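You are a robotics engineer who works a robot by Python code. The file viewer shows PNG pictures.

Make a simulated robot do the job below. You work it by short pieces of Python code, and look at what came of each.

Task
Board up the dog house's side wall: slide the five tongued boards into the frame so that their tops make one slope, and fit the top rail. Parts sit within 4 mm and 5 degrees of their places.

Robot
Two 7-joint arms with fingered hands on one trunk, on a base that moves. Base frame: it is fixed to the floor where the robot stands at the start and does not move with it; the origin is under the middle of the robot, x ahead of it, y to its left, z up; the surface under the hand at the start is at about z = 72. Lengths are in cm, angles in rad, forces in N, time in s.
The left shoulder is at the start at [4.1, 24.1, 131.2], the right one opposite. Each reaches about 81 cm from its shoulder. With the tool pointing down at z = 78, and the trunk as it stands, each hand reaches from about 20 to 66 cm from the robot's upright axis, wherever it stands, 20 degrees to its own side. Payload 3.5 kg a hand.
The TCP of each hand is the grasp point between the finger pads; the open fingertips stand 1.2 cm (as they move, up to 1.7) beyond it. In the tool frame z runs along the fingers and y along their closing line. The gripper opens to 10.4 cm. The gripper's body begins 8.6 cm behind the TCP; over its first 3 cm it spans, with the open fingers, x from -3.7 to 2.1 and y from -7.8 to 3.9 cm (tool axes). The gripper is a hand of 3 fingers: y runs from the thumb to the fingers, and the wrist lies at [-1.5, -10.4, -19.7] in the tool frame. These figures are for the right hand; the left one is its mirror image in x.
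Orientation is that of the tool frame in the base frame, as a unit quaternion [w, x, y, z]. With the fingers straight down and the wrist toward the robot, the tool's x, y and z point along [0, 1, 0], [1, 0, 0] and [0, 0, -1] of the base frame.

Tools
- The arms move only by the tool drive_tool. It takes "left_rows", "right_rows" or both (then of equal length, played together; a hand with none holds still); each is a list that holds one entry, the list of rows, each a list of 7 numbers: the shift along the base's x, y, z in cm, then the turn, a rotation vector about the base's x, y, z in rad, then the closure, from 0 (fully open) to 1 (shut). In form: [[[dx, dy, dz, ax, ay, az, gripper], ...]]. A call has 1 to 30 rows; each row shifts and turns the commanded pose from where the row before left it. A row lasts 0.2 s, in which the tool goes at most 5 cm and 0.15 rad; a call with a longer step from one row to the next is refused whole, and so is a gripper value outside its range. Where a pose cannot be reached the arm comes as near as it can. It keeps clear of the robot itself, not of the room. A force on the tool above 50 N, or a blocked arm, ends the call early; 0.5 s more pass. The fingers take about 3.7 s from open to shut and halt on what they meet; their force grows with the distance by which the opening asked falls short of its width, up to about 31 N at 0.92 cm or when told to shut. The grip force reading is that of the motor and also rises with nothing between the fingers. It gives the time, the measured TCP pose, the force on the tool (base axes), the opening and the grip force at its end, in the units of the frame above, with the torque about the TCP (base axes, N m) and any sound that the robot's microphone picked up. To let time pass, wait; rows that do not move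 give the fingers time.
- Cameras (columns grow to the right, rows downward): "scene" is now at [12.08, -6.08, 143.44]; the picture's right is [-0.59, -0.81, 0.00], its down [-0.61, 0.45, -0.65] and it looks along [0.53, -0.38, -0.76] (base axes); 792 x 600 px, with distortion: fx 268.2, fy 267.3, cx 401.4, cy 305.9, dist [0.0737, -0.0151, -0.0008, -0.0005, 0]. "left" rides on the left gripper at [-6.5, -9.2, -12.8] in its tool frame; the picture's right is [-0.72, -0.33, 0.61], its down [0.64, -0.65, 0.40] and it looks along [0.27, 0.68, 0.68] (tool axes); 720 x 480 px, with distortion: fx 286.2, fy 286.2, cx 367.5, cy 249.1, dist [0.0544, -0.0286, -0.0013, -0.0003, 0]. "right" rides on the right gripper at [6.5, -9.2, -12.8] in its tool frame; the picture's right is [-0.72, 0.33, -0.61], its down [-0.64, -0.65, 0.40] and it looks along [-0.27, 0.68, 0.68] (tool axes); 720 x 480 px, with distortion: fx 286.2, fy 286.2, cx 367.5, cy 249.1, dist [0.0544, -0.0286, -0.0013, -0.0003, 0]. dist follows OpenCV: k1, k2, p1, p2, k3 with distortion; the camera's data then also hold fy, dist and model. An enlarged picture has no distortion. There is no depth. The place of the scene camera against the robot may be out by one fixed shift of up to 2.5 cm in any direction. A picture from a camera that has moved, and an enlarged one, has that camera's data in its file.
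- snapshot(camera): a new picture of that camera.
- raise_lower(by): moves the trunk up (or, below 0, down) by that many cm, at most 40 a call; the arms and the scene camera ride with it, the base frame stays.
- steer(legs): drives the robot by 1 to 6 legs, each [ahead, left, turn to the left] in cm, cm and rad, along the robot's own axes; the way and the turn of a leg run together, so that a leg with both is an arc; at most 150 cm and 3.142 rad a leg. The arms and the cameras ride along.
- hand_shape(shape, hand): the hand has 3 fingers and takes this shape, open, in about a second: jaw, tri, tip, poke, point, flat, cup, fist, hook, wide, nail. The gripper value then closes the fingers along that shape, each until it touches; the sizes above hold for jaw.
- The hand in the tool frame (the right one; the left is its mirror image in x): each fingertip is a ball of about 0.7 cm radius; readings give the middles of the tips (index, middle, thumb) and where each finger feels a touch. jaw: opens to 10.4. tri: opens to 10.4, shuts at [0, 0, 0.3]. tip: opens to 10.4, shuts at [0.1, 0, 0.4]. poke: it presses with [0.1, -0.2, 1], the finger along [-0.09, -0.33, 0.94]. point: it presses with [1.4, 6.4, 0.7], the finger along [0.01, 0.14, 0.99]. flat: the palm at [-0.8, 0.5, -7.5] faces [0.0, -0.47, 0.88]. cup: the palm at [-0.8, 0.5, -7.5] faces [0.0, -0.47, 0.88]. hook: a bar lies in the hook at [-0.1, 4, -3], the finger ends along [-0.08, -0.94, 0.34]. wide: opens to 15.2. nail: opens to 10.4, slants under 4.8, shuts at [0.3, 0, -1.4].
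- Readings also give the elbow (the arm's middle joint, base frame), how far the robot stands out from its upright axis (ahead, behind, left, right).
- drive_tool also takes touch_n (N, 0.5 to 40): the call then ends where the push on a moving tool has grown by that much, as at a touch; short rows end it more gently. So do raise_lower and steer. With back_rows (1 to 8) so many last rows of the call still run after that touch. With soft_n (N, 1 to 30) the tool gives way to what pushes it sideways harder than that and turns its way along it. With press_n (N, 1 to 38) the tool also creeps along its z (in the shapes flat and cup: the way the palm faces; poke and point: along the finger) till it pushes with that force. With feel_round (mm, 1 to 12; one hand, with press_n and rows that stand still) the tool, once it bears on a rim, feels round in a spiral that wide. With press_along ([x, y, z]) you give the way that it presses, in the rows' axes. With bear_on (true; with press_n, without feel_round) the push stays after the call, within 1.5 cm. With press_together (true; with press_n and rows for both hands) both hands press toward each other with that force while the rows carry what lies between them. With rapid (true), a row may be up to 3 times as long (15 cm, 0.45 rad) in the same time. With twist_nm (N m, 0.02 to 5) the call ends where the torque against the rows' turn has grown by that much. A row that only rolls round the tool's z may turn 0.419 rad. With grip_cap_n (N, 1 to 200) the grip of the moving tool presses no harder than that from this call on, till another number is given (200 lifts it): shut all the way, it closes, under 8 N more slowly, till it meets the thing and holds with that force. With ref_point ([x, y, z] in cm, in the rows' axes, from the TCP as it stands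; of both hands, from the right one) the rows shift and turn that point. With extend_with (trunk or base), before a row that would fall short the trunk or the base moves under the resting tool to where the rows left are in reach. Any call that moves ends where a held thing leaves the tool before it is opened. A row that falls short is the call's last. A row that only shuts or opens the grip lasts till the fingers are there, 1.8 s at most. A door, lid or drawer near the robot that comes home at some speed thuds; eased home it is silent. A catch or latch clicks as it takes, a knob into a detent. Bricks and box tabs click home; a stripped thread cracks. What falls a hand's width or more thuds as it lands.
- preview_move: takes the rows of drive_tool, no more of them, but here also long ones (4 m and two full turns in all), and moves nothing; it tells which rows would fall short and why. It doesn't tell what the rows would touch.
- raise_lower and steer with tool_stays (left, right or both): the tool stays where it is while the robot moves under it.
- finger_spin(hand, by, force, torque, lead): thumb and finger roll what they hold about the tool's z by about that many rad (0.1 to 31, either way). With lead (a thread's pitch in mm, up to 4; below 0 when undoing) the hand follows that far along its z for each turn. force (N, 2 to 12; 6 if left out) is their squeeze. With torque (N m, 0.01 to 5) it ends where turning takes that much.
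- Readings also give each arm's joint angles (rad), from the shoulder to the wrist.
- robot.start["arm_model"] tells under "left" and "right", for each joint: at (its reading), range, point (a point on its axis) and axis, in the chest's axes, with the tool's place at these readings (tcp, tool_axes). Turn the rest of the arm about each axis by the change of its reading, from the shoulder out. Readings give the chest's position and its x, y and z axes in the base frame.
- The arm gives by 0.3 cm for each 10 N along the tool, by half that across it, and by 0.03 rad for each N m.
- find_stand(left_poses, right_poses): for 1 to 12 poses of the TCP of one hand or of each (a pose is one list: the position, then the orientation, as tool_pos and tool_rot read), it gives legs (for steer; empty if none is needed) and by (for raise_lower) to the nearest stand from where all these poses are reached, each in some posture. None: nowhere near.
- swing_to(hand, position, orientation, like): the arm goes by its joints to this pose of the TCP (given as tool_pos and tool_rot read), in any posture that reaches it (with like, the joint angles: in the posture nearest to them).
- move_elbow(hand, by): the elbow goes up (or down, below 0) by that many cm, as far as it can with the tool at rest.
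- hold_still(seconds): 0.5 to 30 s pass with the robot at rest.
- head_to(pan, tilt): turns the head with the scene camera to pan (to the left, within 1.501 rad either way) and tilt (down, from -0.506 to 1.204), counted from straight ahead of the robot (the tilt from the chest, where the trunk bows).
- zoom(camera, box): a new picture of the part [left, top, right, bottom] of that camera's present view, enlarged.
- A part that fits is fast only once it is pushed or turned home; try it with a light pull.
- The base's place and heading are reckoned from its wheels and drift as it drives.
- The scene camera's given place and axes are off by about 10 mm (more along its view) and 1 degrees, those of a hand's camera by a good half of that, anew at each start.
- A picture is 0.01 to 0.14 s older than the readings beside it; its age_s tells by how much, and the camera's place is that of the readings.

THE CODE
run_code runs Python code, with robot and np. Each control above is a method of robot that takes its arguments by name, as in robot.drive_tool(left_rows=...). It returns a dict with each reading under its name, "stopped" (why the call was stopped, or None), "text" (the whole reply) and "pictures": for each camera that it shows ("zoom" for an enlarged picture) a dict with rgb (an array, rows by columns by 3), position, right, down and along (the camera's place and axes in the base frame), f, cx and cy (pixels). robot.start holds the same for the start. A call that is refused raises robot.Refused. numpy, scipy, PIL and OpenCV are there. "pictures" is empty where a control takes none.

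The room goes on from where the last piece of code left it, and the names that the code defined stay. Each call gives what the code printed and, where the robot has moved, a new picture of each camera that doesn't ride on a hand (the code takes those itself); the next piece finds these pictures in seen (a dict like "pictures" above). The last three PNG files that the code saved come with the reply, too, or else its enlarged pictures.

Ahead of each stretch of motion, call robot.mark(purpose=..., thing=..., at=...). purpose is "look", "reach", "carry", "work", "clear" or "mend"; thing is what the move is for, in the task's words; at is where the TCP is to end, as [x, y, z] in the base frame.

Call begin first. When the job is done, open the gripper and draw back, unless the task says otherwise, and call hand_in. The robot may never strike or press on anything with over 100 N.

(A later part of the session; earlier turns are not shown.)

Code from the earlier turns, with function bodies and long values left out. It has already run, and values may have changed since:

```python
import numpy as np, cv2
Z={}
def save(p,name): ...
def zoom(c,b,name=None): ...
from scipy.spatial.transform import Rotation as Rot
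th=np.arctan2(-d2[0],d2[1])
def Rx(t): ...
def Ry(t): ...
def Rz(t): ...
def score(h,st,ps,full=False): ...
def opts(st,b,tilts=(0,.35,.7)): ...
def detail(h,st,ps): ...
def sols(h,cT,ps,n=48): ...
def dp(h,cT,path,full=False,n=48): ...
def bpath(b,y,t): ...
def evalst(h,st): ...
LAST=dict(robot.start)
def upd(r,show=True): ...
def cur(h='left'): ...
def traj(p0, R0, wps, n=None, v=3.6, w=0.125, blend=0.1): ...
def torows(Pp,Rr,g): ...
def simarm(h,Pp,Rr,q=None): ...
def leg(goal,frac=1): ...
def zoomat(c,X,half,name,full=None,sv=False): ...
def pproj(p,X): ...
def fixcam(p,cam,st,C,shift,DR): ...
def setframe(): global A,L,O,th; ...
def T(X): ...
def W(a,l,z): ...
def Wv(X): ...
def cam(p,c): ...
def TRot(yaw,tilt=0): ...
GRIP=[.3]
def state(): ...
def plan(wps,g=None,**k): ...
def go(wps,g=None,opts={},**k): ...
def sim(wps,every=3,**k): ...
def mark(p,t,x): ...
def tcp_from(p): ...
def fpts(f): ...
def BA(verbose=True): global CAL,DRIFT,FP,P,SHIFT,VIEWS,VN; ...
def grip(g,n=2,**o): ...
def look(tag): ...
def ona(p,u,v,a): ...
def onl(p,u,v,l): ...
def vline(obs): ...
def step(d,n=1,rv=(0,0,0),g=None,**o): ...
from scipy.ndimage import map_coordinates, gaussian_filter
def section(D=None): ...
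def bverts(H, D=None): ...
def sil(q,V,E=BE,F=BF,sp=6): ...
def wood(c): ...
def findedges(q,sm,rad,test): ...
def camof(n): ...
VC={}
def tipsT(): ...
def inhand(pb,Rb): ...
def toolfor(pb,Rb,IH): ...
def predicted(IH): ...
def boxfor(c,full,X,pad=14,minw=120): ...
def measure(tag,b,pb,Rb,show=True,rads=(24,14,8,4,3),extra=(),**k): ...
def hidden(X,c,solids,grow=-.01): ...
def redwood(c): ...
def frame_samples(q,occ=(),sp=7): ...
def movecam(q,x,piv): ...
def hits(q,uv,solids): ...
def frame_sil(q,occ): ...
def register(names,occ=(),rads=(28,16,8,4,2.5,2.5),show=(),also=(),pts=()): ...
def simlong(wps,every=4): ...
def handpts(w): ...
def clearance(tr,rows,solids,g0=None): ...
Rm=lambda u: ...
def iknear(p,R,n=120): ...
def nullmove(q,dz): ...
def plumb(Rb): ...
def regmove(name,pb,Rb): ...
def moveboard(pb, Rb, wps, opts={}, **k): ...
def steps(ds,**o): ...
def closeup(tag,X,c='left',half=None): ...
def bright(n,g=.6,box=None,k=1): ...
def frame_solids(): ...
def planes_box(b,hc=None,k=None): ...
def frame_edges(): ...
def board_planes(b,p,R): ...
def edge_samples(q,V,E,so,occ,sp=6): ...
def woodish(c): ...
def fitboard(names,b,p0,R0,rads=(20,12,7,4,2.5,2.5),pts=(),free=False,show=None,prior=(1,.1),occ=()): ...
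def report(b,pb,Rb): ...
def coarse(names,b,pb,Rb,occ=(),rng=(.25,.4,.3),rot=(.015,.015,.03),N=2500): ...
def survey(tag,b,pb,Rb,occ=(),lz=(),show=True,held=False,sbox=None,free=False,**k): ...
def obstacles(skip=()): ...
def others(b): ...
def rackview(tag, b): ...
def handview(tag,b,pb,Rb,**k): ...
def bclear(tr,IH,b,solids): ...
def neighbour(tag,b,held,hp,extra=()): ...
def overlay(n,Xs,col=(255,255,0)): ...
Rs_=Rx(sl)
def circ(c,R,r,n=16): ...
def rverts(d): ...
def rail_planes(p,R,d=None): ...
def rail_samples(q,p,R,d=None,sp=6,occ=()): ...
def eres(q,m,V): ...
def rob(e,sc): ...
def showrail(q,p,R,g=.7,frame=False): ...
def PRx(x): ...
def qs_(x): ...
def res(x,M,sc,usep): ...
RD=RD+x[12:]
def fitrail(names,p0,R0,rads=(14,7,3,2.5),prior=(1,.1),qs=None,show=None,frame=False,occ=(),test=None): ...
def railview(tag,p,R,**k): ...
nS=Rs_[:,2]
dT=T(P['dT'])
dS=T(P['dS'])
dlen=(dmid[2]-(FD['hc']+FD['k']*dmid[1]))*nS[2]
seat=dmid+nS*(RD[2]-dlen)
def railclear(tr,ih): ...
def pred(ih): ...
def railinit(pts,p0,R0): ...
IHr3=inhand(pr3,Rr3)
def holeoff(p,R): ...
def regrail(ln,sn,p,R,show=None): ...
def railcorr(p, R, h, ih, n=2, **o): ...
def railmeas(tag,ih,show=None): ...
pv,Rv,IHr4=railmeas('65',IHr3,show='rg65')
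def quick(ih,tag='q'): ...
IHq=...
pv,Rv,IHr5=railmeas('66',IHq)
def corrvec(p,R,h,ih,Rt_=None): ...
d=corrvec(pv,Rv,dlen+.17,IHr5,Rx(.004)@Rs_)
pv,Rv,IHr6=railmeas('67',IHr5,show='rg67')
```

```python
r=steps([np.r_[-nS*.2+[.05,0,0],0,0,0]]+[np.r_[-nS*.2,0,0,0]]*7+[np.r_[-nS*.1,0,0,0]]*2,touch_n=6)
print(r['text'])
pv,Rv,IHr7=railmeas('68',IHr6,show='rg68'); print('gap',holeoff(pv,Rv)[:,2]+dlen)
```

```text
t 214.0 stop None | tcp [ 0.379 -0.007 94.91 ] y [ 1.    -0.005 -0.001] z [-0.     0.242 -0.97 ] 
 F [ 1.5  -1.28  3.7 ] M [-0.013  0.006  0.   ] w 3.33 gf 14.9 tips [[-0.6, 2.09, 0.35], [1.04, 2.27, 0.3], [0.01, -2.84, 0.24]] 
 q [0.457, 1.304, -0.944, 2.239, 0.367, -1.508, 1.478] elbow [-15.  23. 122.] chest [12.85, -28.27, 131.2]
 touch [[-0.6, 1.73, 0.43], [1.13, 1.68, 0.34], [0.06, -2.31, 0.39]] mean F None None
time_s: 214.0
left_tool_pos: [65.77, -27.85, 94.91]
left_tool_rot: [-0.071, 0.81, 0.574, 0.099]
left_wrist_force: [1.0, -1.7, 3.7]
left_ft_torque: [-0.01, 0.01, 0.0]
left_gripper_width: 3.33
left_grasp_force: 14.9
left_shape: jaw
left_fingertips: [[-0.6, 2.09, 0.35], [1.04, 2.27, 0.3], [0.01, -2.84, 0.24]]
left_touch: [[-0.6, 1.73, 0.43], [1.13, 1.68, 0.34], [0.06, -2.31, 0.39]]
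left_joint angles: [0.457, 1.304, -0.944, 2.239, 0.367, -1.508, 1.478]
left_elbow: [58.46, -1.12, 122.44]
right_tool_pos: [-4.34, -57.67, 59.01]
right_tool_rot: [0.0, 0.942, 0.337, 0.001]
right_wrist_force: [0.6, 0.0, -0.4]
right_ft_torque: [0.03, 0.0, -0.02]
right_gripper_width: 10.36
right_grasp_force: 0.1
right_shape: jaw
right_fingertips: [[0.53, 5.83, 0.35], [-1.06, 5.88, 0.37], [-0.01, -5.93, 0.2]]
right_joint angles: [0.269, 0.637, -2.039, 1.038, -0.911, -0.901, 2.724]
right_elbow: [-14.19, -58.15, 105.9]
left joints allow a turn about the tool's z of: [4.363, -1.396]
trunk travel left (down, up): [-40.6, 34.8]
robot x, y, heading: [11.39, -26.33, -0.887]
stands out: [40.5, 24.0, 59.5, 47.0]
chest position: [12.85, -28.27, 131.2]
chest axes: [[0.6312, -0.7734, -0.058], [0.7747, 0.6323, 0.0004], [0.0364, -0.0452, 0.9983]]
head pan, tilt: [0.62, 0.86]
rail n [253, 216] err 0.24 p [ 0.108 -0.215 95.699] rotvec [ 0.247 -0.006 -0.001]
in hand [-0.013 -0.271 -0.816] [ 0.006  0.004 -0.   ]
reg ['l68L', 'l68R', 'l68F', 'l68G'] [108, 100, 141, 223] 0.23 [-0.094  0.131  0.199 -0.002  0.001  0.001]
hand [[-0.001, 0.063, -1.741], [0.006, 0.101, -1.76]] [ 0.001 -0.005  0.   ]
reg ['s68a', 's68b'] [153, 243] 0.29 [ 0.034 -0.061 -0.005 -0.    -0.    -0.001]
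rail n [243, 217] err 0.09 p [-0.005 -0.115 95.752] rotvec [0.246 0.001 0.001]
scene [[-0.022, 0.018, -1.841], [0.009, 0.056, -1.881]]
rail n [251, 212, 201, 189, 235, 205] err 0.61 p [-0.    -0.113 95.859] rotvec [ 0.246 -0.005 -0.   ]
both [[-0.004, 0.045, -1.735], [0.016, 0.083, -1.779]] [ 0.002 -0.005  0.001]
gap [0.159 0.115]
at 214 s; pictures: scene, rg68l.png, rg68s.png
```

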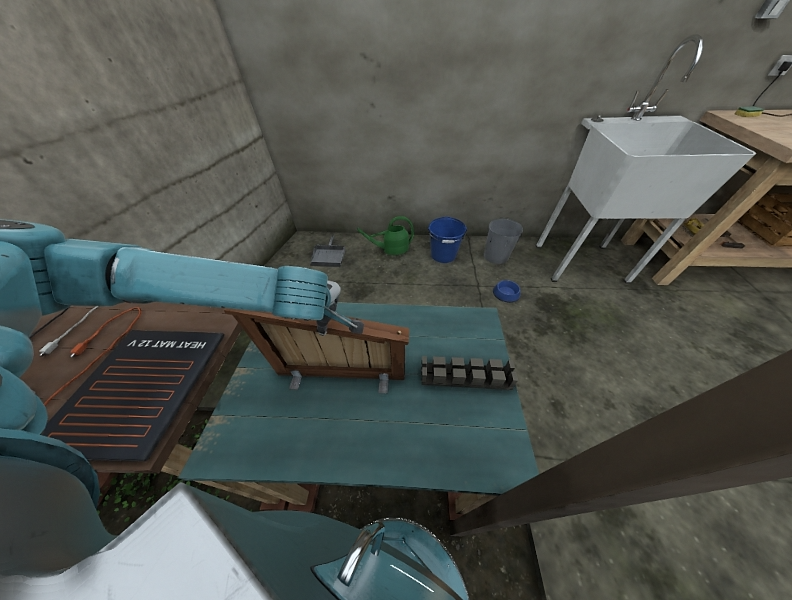

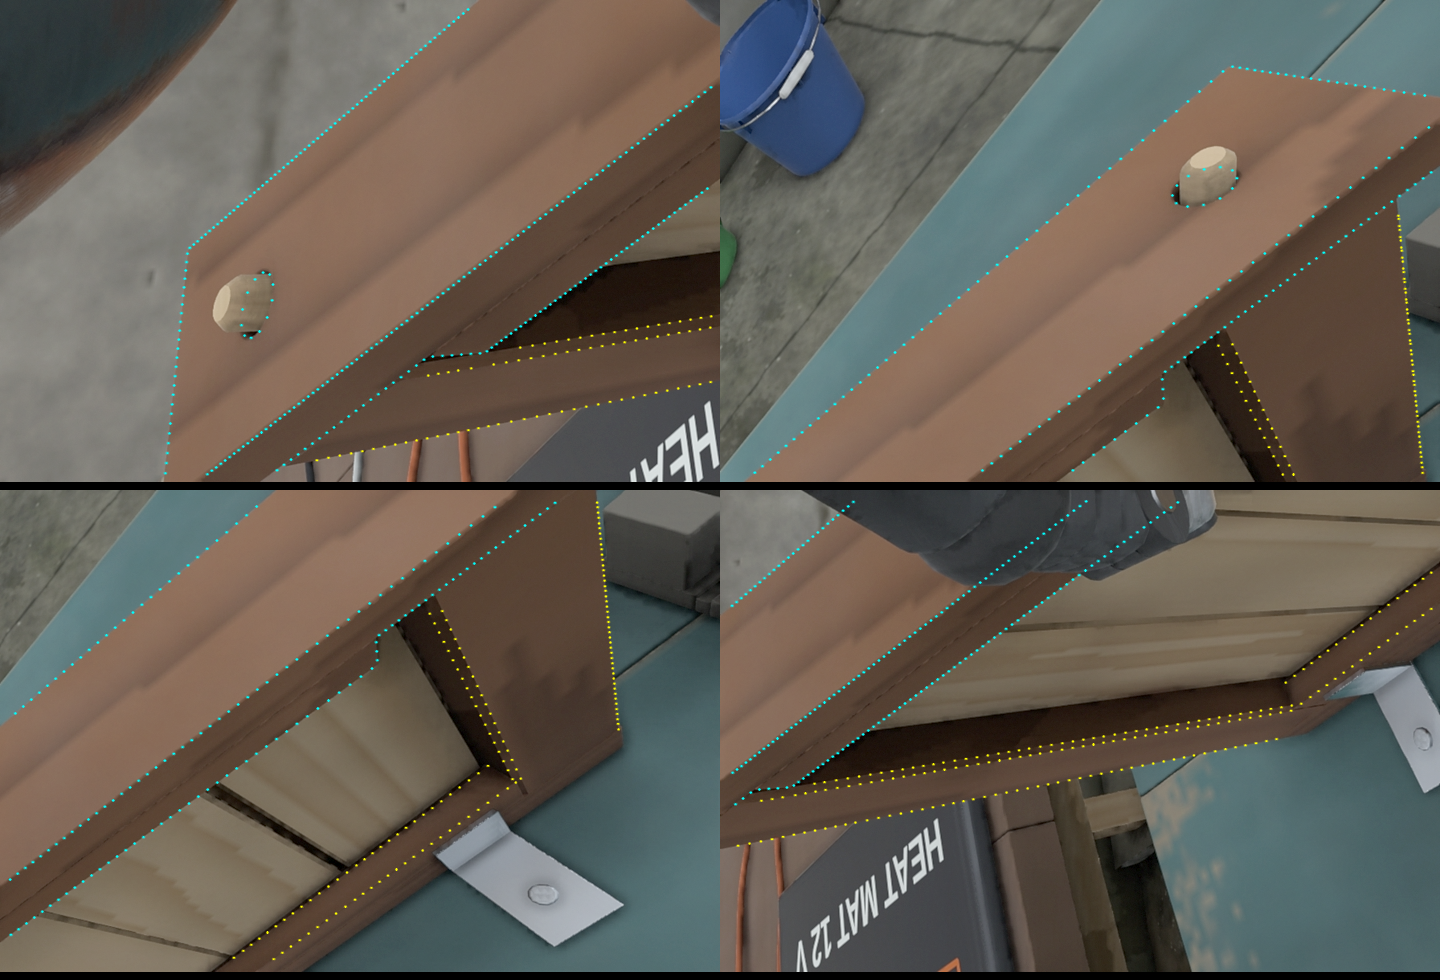

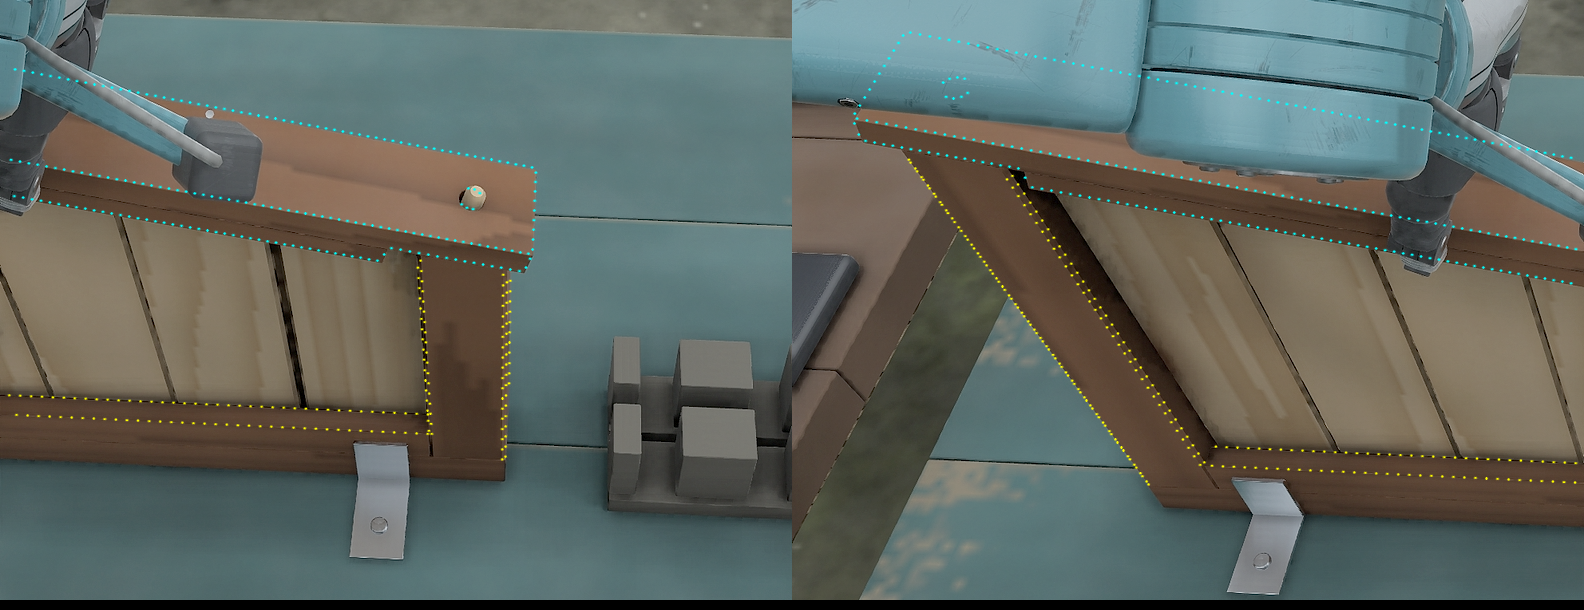

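```python
def protrusion(tag,ih):
    p,R=pred(ih); out=[]
    for s,nm in((1,'L'),(-1,'R')):
        q=cam(Z['l'+tag+nm],'left'); h0=p+R@np.array([0,s*RD[5],0]); uv=pproj(q,Wv(h0+R[:,2]*.6))[0]
        im=gaussian_filter(q['rgb'].astype(float),(1,1,0)); yy,xx=np.mgrid[:im.shape[0],:im.shape[1]]; m=((xx-uv[0])**2+(yy-uv[1])**2<26**2); g=im[...,0]*m
        k=g>.88*np.percentile(g[m],95); c=np.array([xx[k].mean(),yy[k].mean()])
        hs_=np.linspace(0,1.2,121); e=np.linalg.norm(pproj(q,Wv(h0+hs_[:,None]*R[:,2]))-c,axis=1); out.append((c.round(1).tolist(),hs_[e.argmin()].round(2),e.min().round(1)))
    return out
print(protrusion('68',IHr7),'expected when seated',dlen-RD[2])
mark('work','top rail',T(cur()[0]))
r=steps([np.r_[-nS*.14,0,0,0]]*2+[np.zeros(6)]*2)
pv,Rv,IHr8=railmeas('69',IHr7); print('gap',holeoff(pv,Rv)[:,2]+dlen); print(protrusion('69',IHr8))
zoomat('scene',Wv(dS-nS*1),20,'s69S',Z['s69']); zoomat('scene',Wv(dT-nS*1.5+[-2,0,0]),20,'s69T',Z['s69'])
save((255*(np.hstack([Z['s69T']['rgb'],Z['s69S']['rgb']])/255.)**.6).astype(np.uint8),'ends')
```

```text
[([221.2, 303.0], np.float64(0.58), np.float64(2.5)), ([487.5, 157.1], np.float64(0.7), np.float64(3.9))] expected when seated 0.6476151703659441
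t 214.9 stop None | tcp [ 0.392 -0.013 94.86 ] y [ 1.    -0.005 -0.001] z [-0.     0.242 -0.97 ] 
 F [-0.615 -1.588  8.3  ] M [-0.001  0.063  0.02 ] w 3.36 gf 15.5 tips [[-0.6, 2.09, 0.35], [1.12, 2.11, 0.28], [0.01, -2.84, 0.24]] 
 q [0.456, 1.302, -0.944, 2.236, 0.365, -1.506, 1.478] elbow [-15.  23. 122.] chest [12.82, -28.27, 131.19]
 touch [[-0.55, 1.68, 0.38], [1.16, 1.71, 0.26], [0.01, -2.33, 0.31]] mean F [-0.709 -2.022  7.97 ] None
rail n [256, 222] err 0.23 p [ 0.11  -0.217 95.702] rotvec [ 0.247 -0.006 -0.001]
in hand [ 0.003 -0.283 -0.866] [ 0. -0. -0.]
reg ['l69L', 'l69R', 'l69F', 'l69G'] [108, 105, 140, 220] 0.24 [-0.097  0.13   0.188 -0.002  0.001  0.001]
hand [[-0.001, 0.061, -1.742], [0.004, 0.099, -1.769]] [ 0.001 -0.005  0.   ]
reg ['s69a', 's69b'] [160, 241] 0.32 [ 0.019 -0.066  0.005 -0.    -0.    -0.001]
rail n [240, 218] err 0.1 p [ 0.002 -0.124 95.749] rotvec [0.248 0.001 0.002]
scene [[-0.038, 0.011, -1.813], [0.039, 0.049, -1.91]]
rail n [257, 218, 194, 186, 235, 214] err 0.58 p [-0.003 -0.112 95.856] rotvec [ 0.246 -0.006 -0.   ]
both [[-0.003, 0.046, -1.738], [0.011, 0.084, -1.784]] [ 0.002 -0.006  0.   ]
gap [0.156 0.11 ]
[([225.8, 305.2], np.float64(0.58), np.float64(2.8)), ([487.3, 145.9], np.float64(0.7), np.float64(4.0))]
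at 215 s; pictures: scene, ends.png
```

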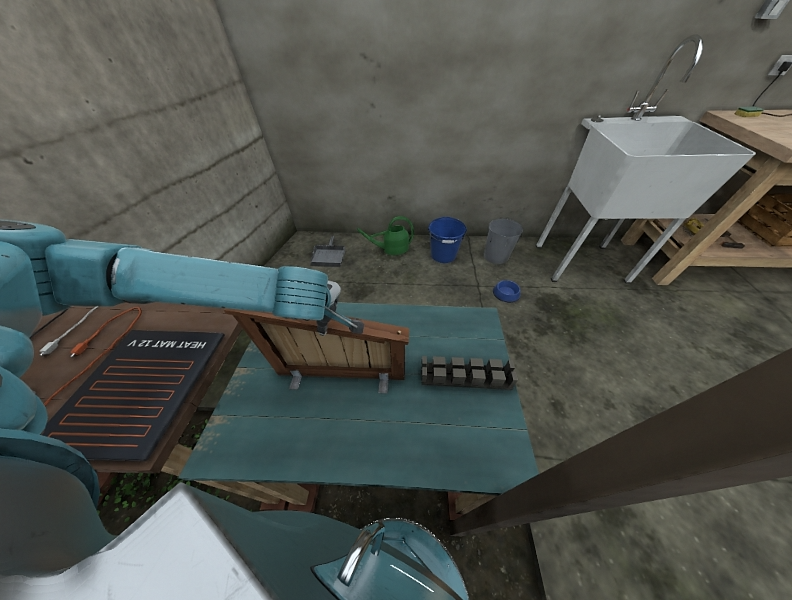

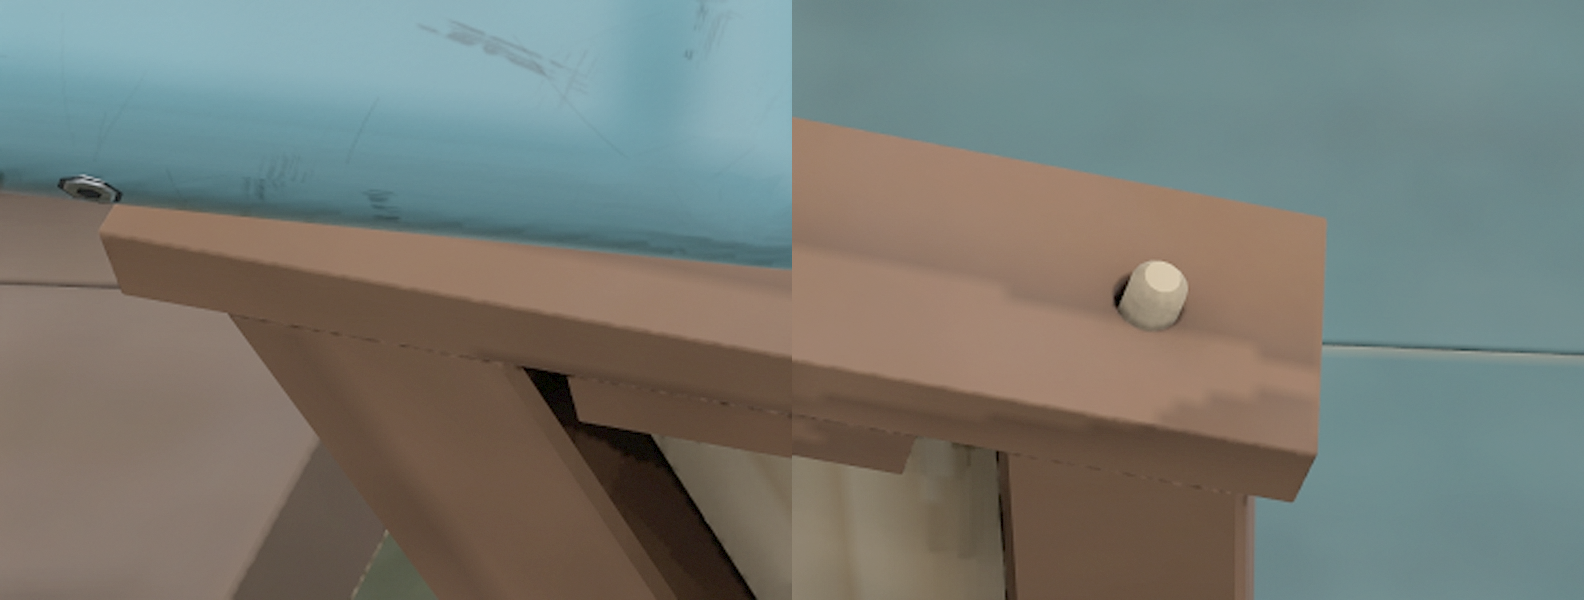

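```python
p0=T(cur()[0]); R0=cur()[1]; end=p0+nS*14+[0,-2,0]
mark('clear','top rail',end)
r=upd(robot.drive_tool(left_rows=[[[*map(float,(nS*.3)@Rz(th).T),0,0,0,1.],[0,0,0,0,0,0,.36]]]),False); GRIP[0]=.36; state()
wps=[(p0+nS*4.5,R0),(end,R0)]
sim(wps,v=2.6)
tr,rows=plan(wps,.1,v=2.6); print(clearance(tr,rows,obstacles()+rail_planes(seat,Rs_)))
assert LAST['left_gripper_width']>5.8 if isinstance(LAST,dict) else True
r=go(wps,g=.1,v=2.6)
look('70'); zoom('scene',[215,280,425,410],'s70a'); save(Z['l70'],'l70')
```

```text
t 216.6 stop None | tcp [ 0.308  0.17  94.71 ] y [ 1.    -0.005 -0.002] z [-0.001  0.244 -0.97 ] 
 F [0.528 0.923 0.3  ] M [0. 0. 0.] w 6.61 gf 0.1 tips [[-0.58, 3.98, 0.4], [1.06, 3.93, 0.27], [-0.02, -4.23, 0.31]] 
 q [0.452, 1.302, -0.944, 2.236, 0.363, -1.504, 1.478] elbow [-16.  23. 122.] chest [12.88, -28.14, 131.18]
[ 0.3  0.2 94.7] [ 0.45  1.3  -0.94  2.24  0.36 -1.51  1.48] [-16.  23. 122.] 0.0
[ 0.4 -1.3 99.5] [ 0.55  1.3  -0.88  2.32  0.48 -1.63  1.42] [-15.  23. 123.] 0.0
[  0.4  -4.3 106.2] [ 0.74  1.2  -0.79  2.36  0.63 -1.88  1.33] [-13.  20. 122.] 0.0
[  0.4  -5.4 108.4] [ 0.81  1.15 -0.77  2.36  0.67 -1.97  1.3 ] [-12.  19. 122.] 0.0
every row is in reach
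left fingertips at the last pose, as now bent (base frame): [[67.7, -34.7, 107.9], [68.2, -33.2, 108.4], [60.1, -31.5, 108.1]]
[ 0.9  1.1  1.5  3.4  5.7  8.  10.4 12.  12.9]
t 218.6 stop None | tcp [  0.467  -5.255 108.65 ] y [ 1.    -0.005 -0.002] z [-0.001  0.244 -0.97 ] 
 F [-0.069  0.505  0.7  ] M [-0.025 -0.019  0.02 ] w 9.32 gf 0.1 tips [[-0.61, 5.36, 0.42], [1.06, 5.43, 0.45], [0.02, -5.5, 0.3]] 
 q [0.796, 1.148, -0.749, 2.361, 0.674, -1.974, 1.29] elbow [-11.  19. 122.] chest [12.88, -28.15, 131.18]
at 219 s; pictures: scene, s70a.png, l70.png
```

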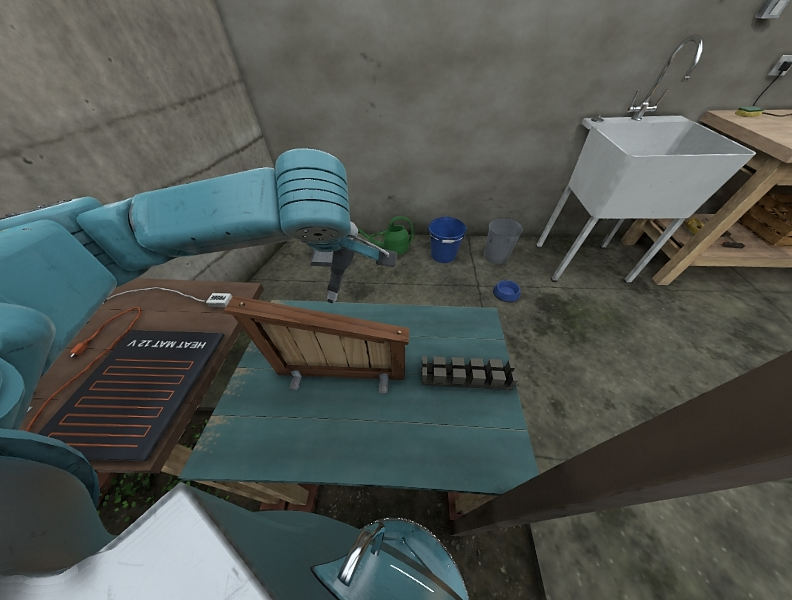

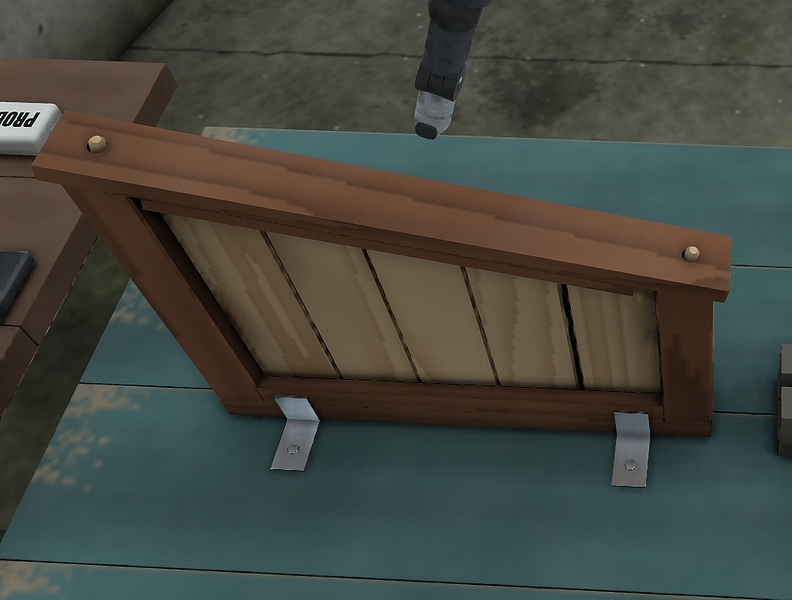

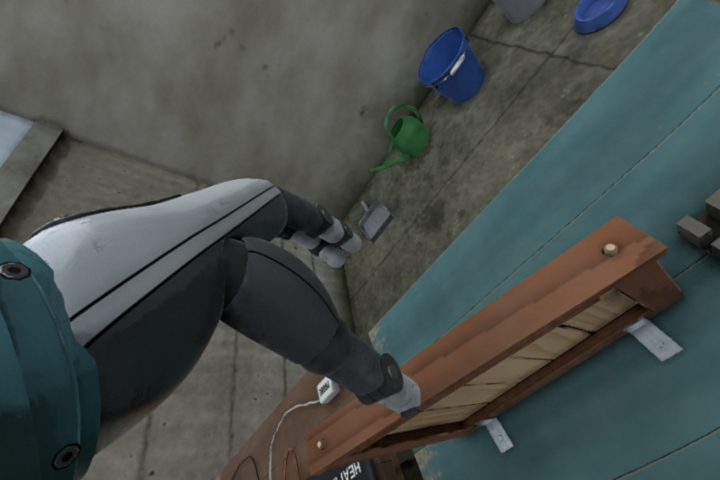

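```python
Z['s70c']=zoom('scene',[300,300,432,400]); Z['s70b']=zoom('scene',[222,292,354,392])
occ=rail_planes(seat,Rs_)+others(None)
register(['s70c','s70b'],occ)
pf,Rf=fitrail(['s70c','s70b'],seat,Rs_,rads=(4,3,2.5),prior=(.3,.02))
print('rail offset from seat (across, along, up)',(pf-seat)@Rs_,'deg',np.degrees(Rot.from_matrix(Rs_.T@Rf).as_rotvec()))
# front face, rectified: before the rail went on and now
ls=np.arange(15,-15,-.02); zs=np.arange(90,76,-.02)
def rect(nl,nr):
    L,Zz=np.meshgrid(ls,zs); X=Wv(np.c_[np.full(L.size,-.66),L.ravel(),Zz.ravel()]); o=[]
    for n in(nl,nr):
        uv=pproj(VC[n],X).reshape(*L.shape,2).astype(np.float32); o.append(cv2.remap(Z[n]['rgb'],uv[...,0],uv[...,1],cv2.INTER_LINEAR))
    return np.where((L>0)[...,None],o[0],o[1])
A_,B_=rect('s60b','s60a'),rect('s70b','s70c')
for im in(A_,B_):
    for z in(87,78.5):
        row=im[abs(zs-z)<.6].mean((0,2)); out=[]
        for c in(8.55,2.95,-2.65,-8.35):
            m=abs(ls-c)<.6; w=np.maximum(np.median(row[m])*.9-row[m],0); out.append(round(float((ls[m]*w).sum()/w.sum()),2))
        print(z,out)
save((255*(np.vstack([A_,B_])/255.)**.7).astype(np.uint8)[::2,::2],'rect')
```

```text
reg ['s70c', 's70b'] [170, 247] 0.32 [ 0.02  -0.068  0.003 -0.    -0.    -0.001]
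rail n [345, 376] err 0.08 p [ 0.014 -0.123 95.723] rotvec [0.248 0.003 0.003]
rail offset from seat (across, along, up) [0.014 0.019 0.007] deg [0.247 0.169 0.163]
87 [8.62, 3.04, -2.55, -8.42]
78.5 [8.62, 3.06, -2.56, -8.42]
87 [8.59, 3.03, -2.57, -8.45]
78.5 [8.63, 3.04, -2.54, -8.4]
at 219 s; pictures: rect.png
```

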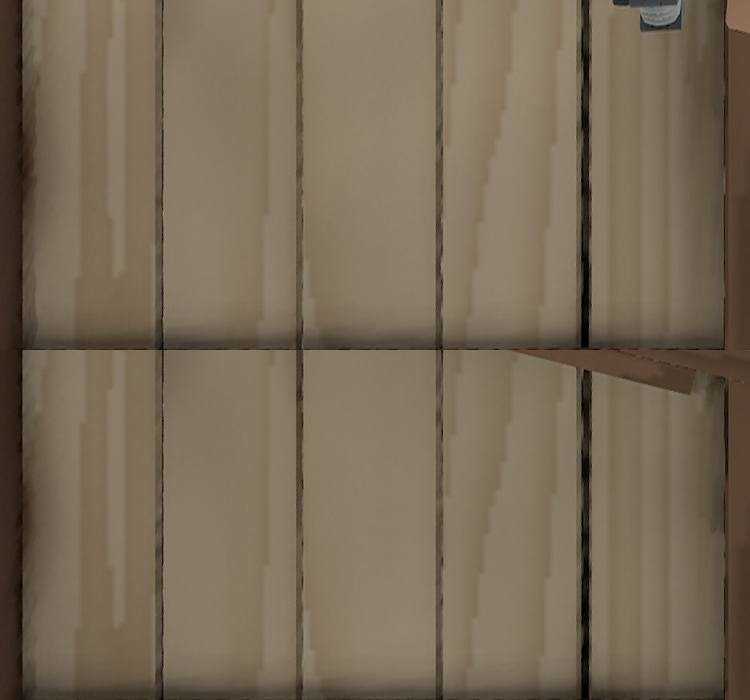

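Request:
hand_in()

```text
Handed in.
```

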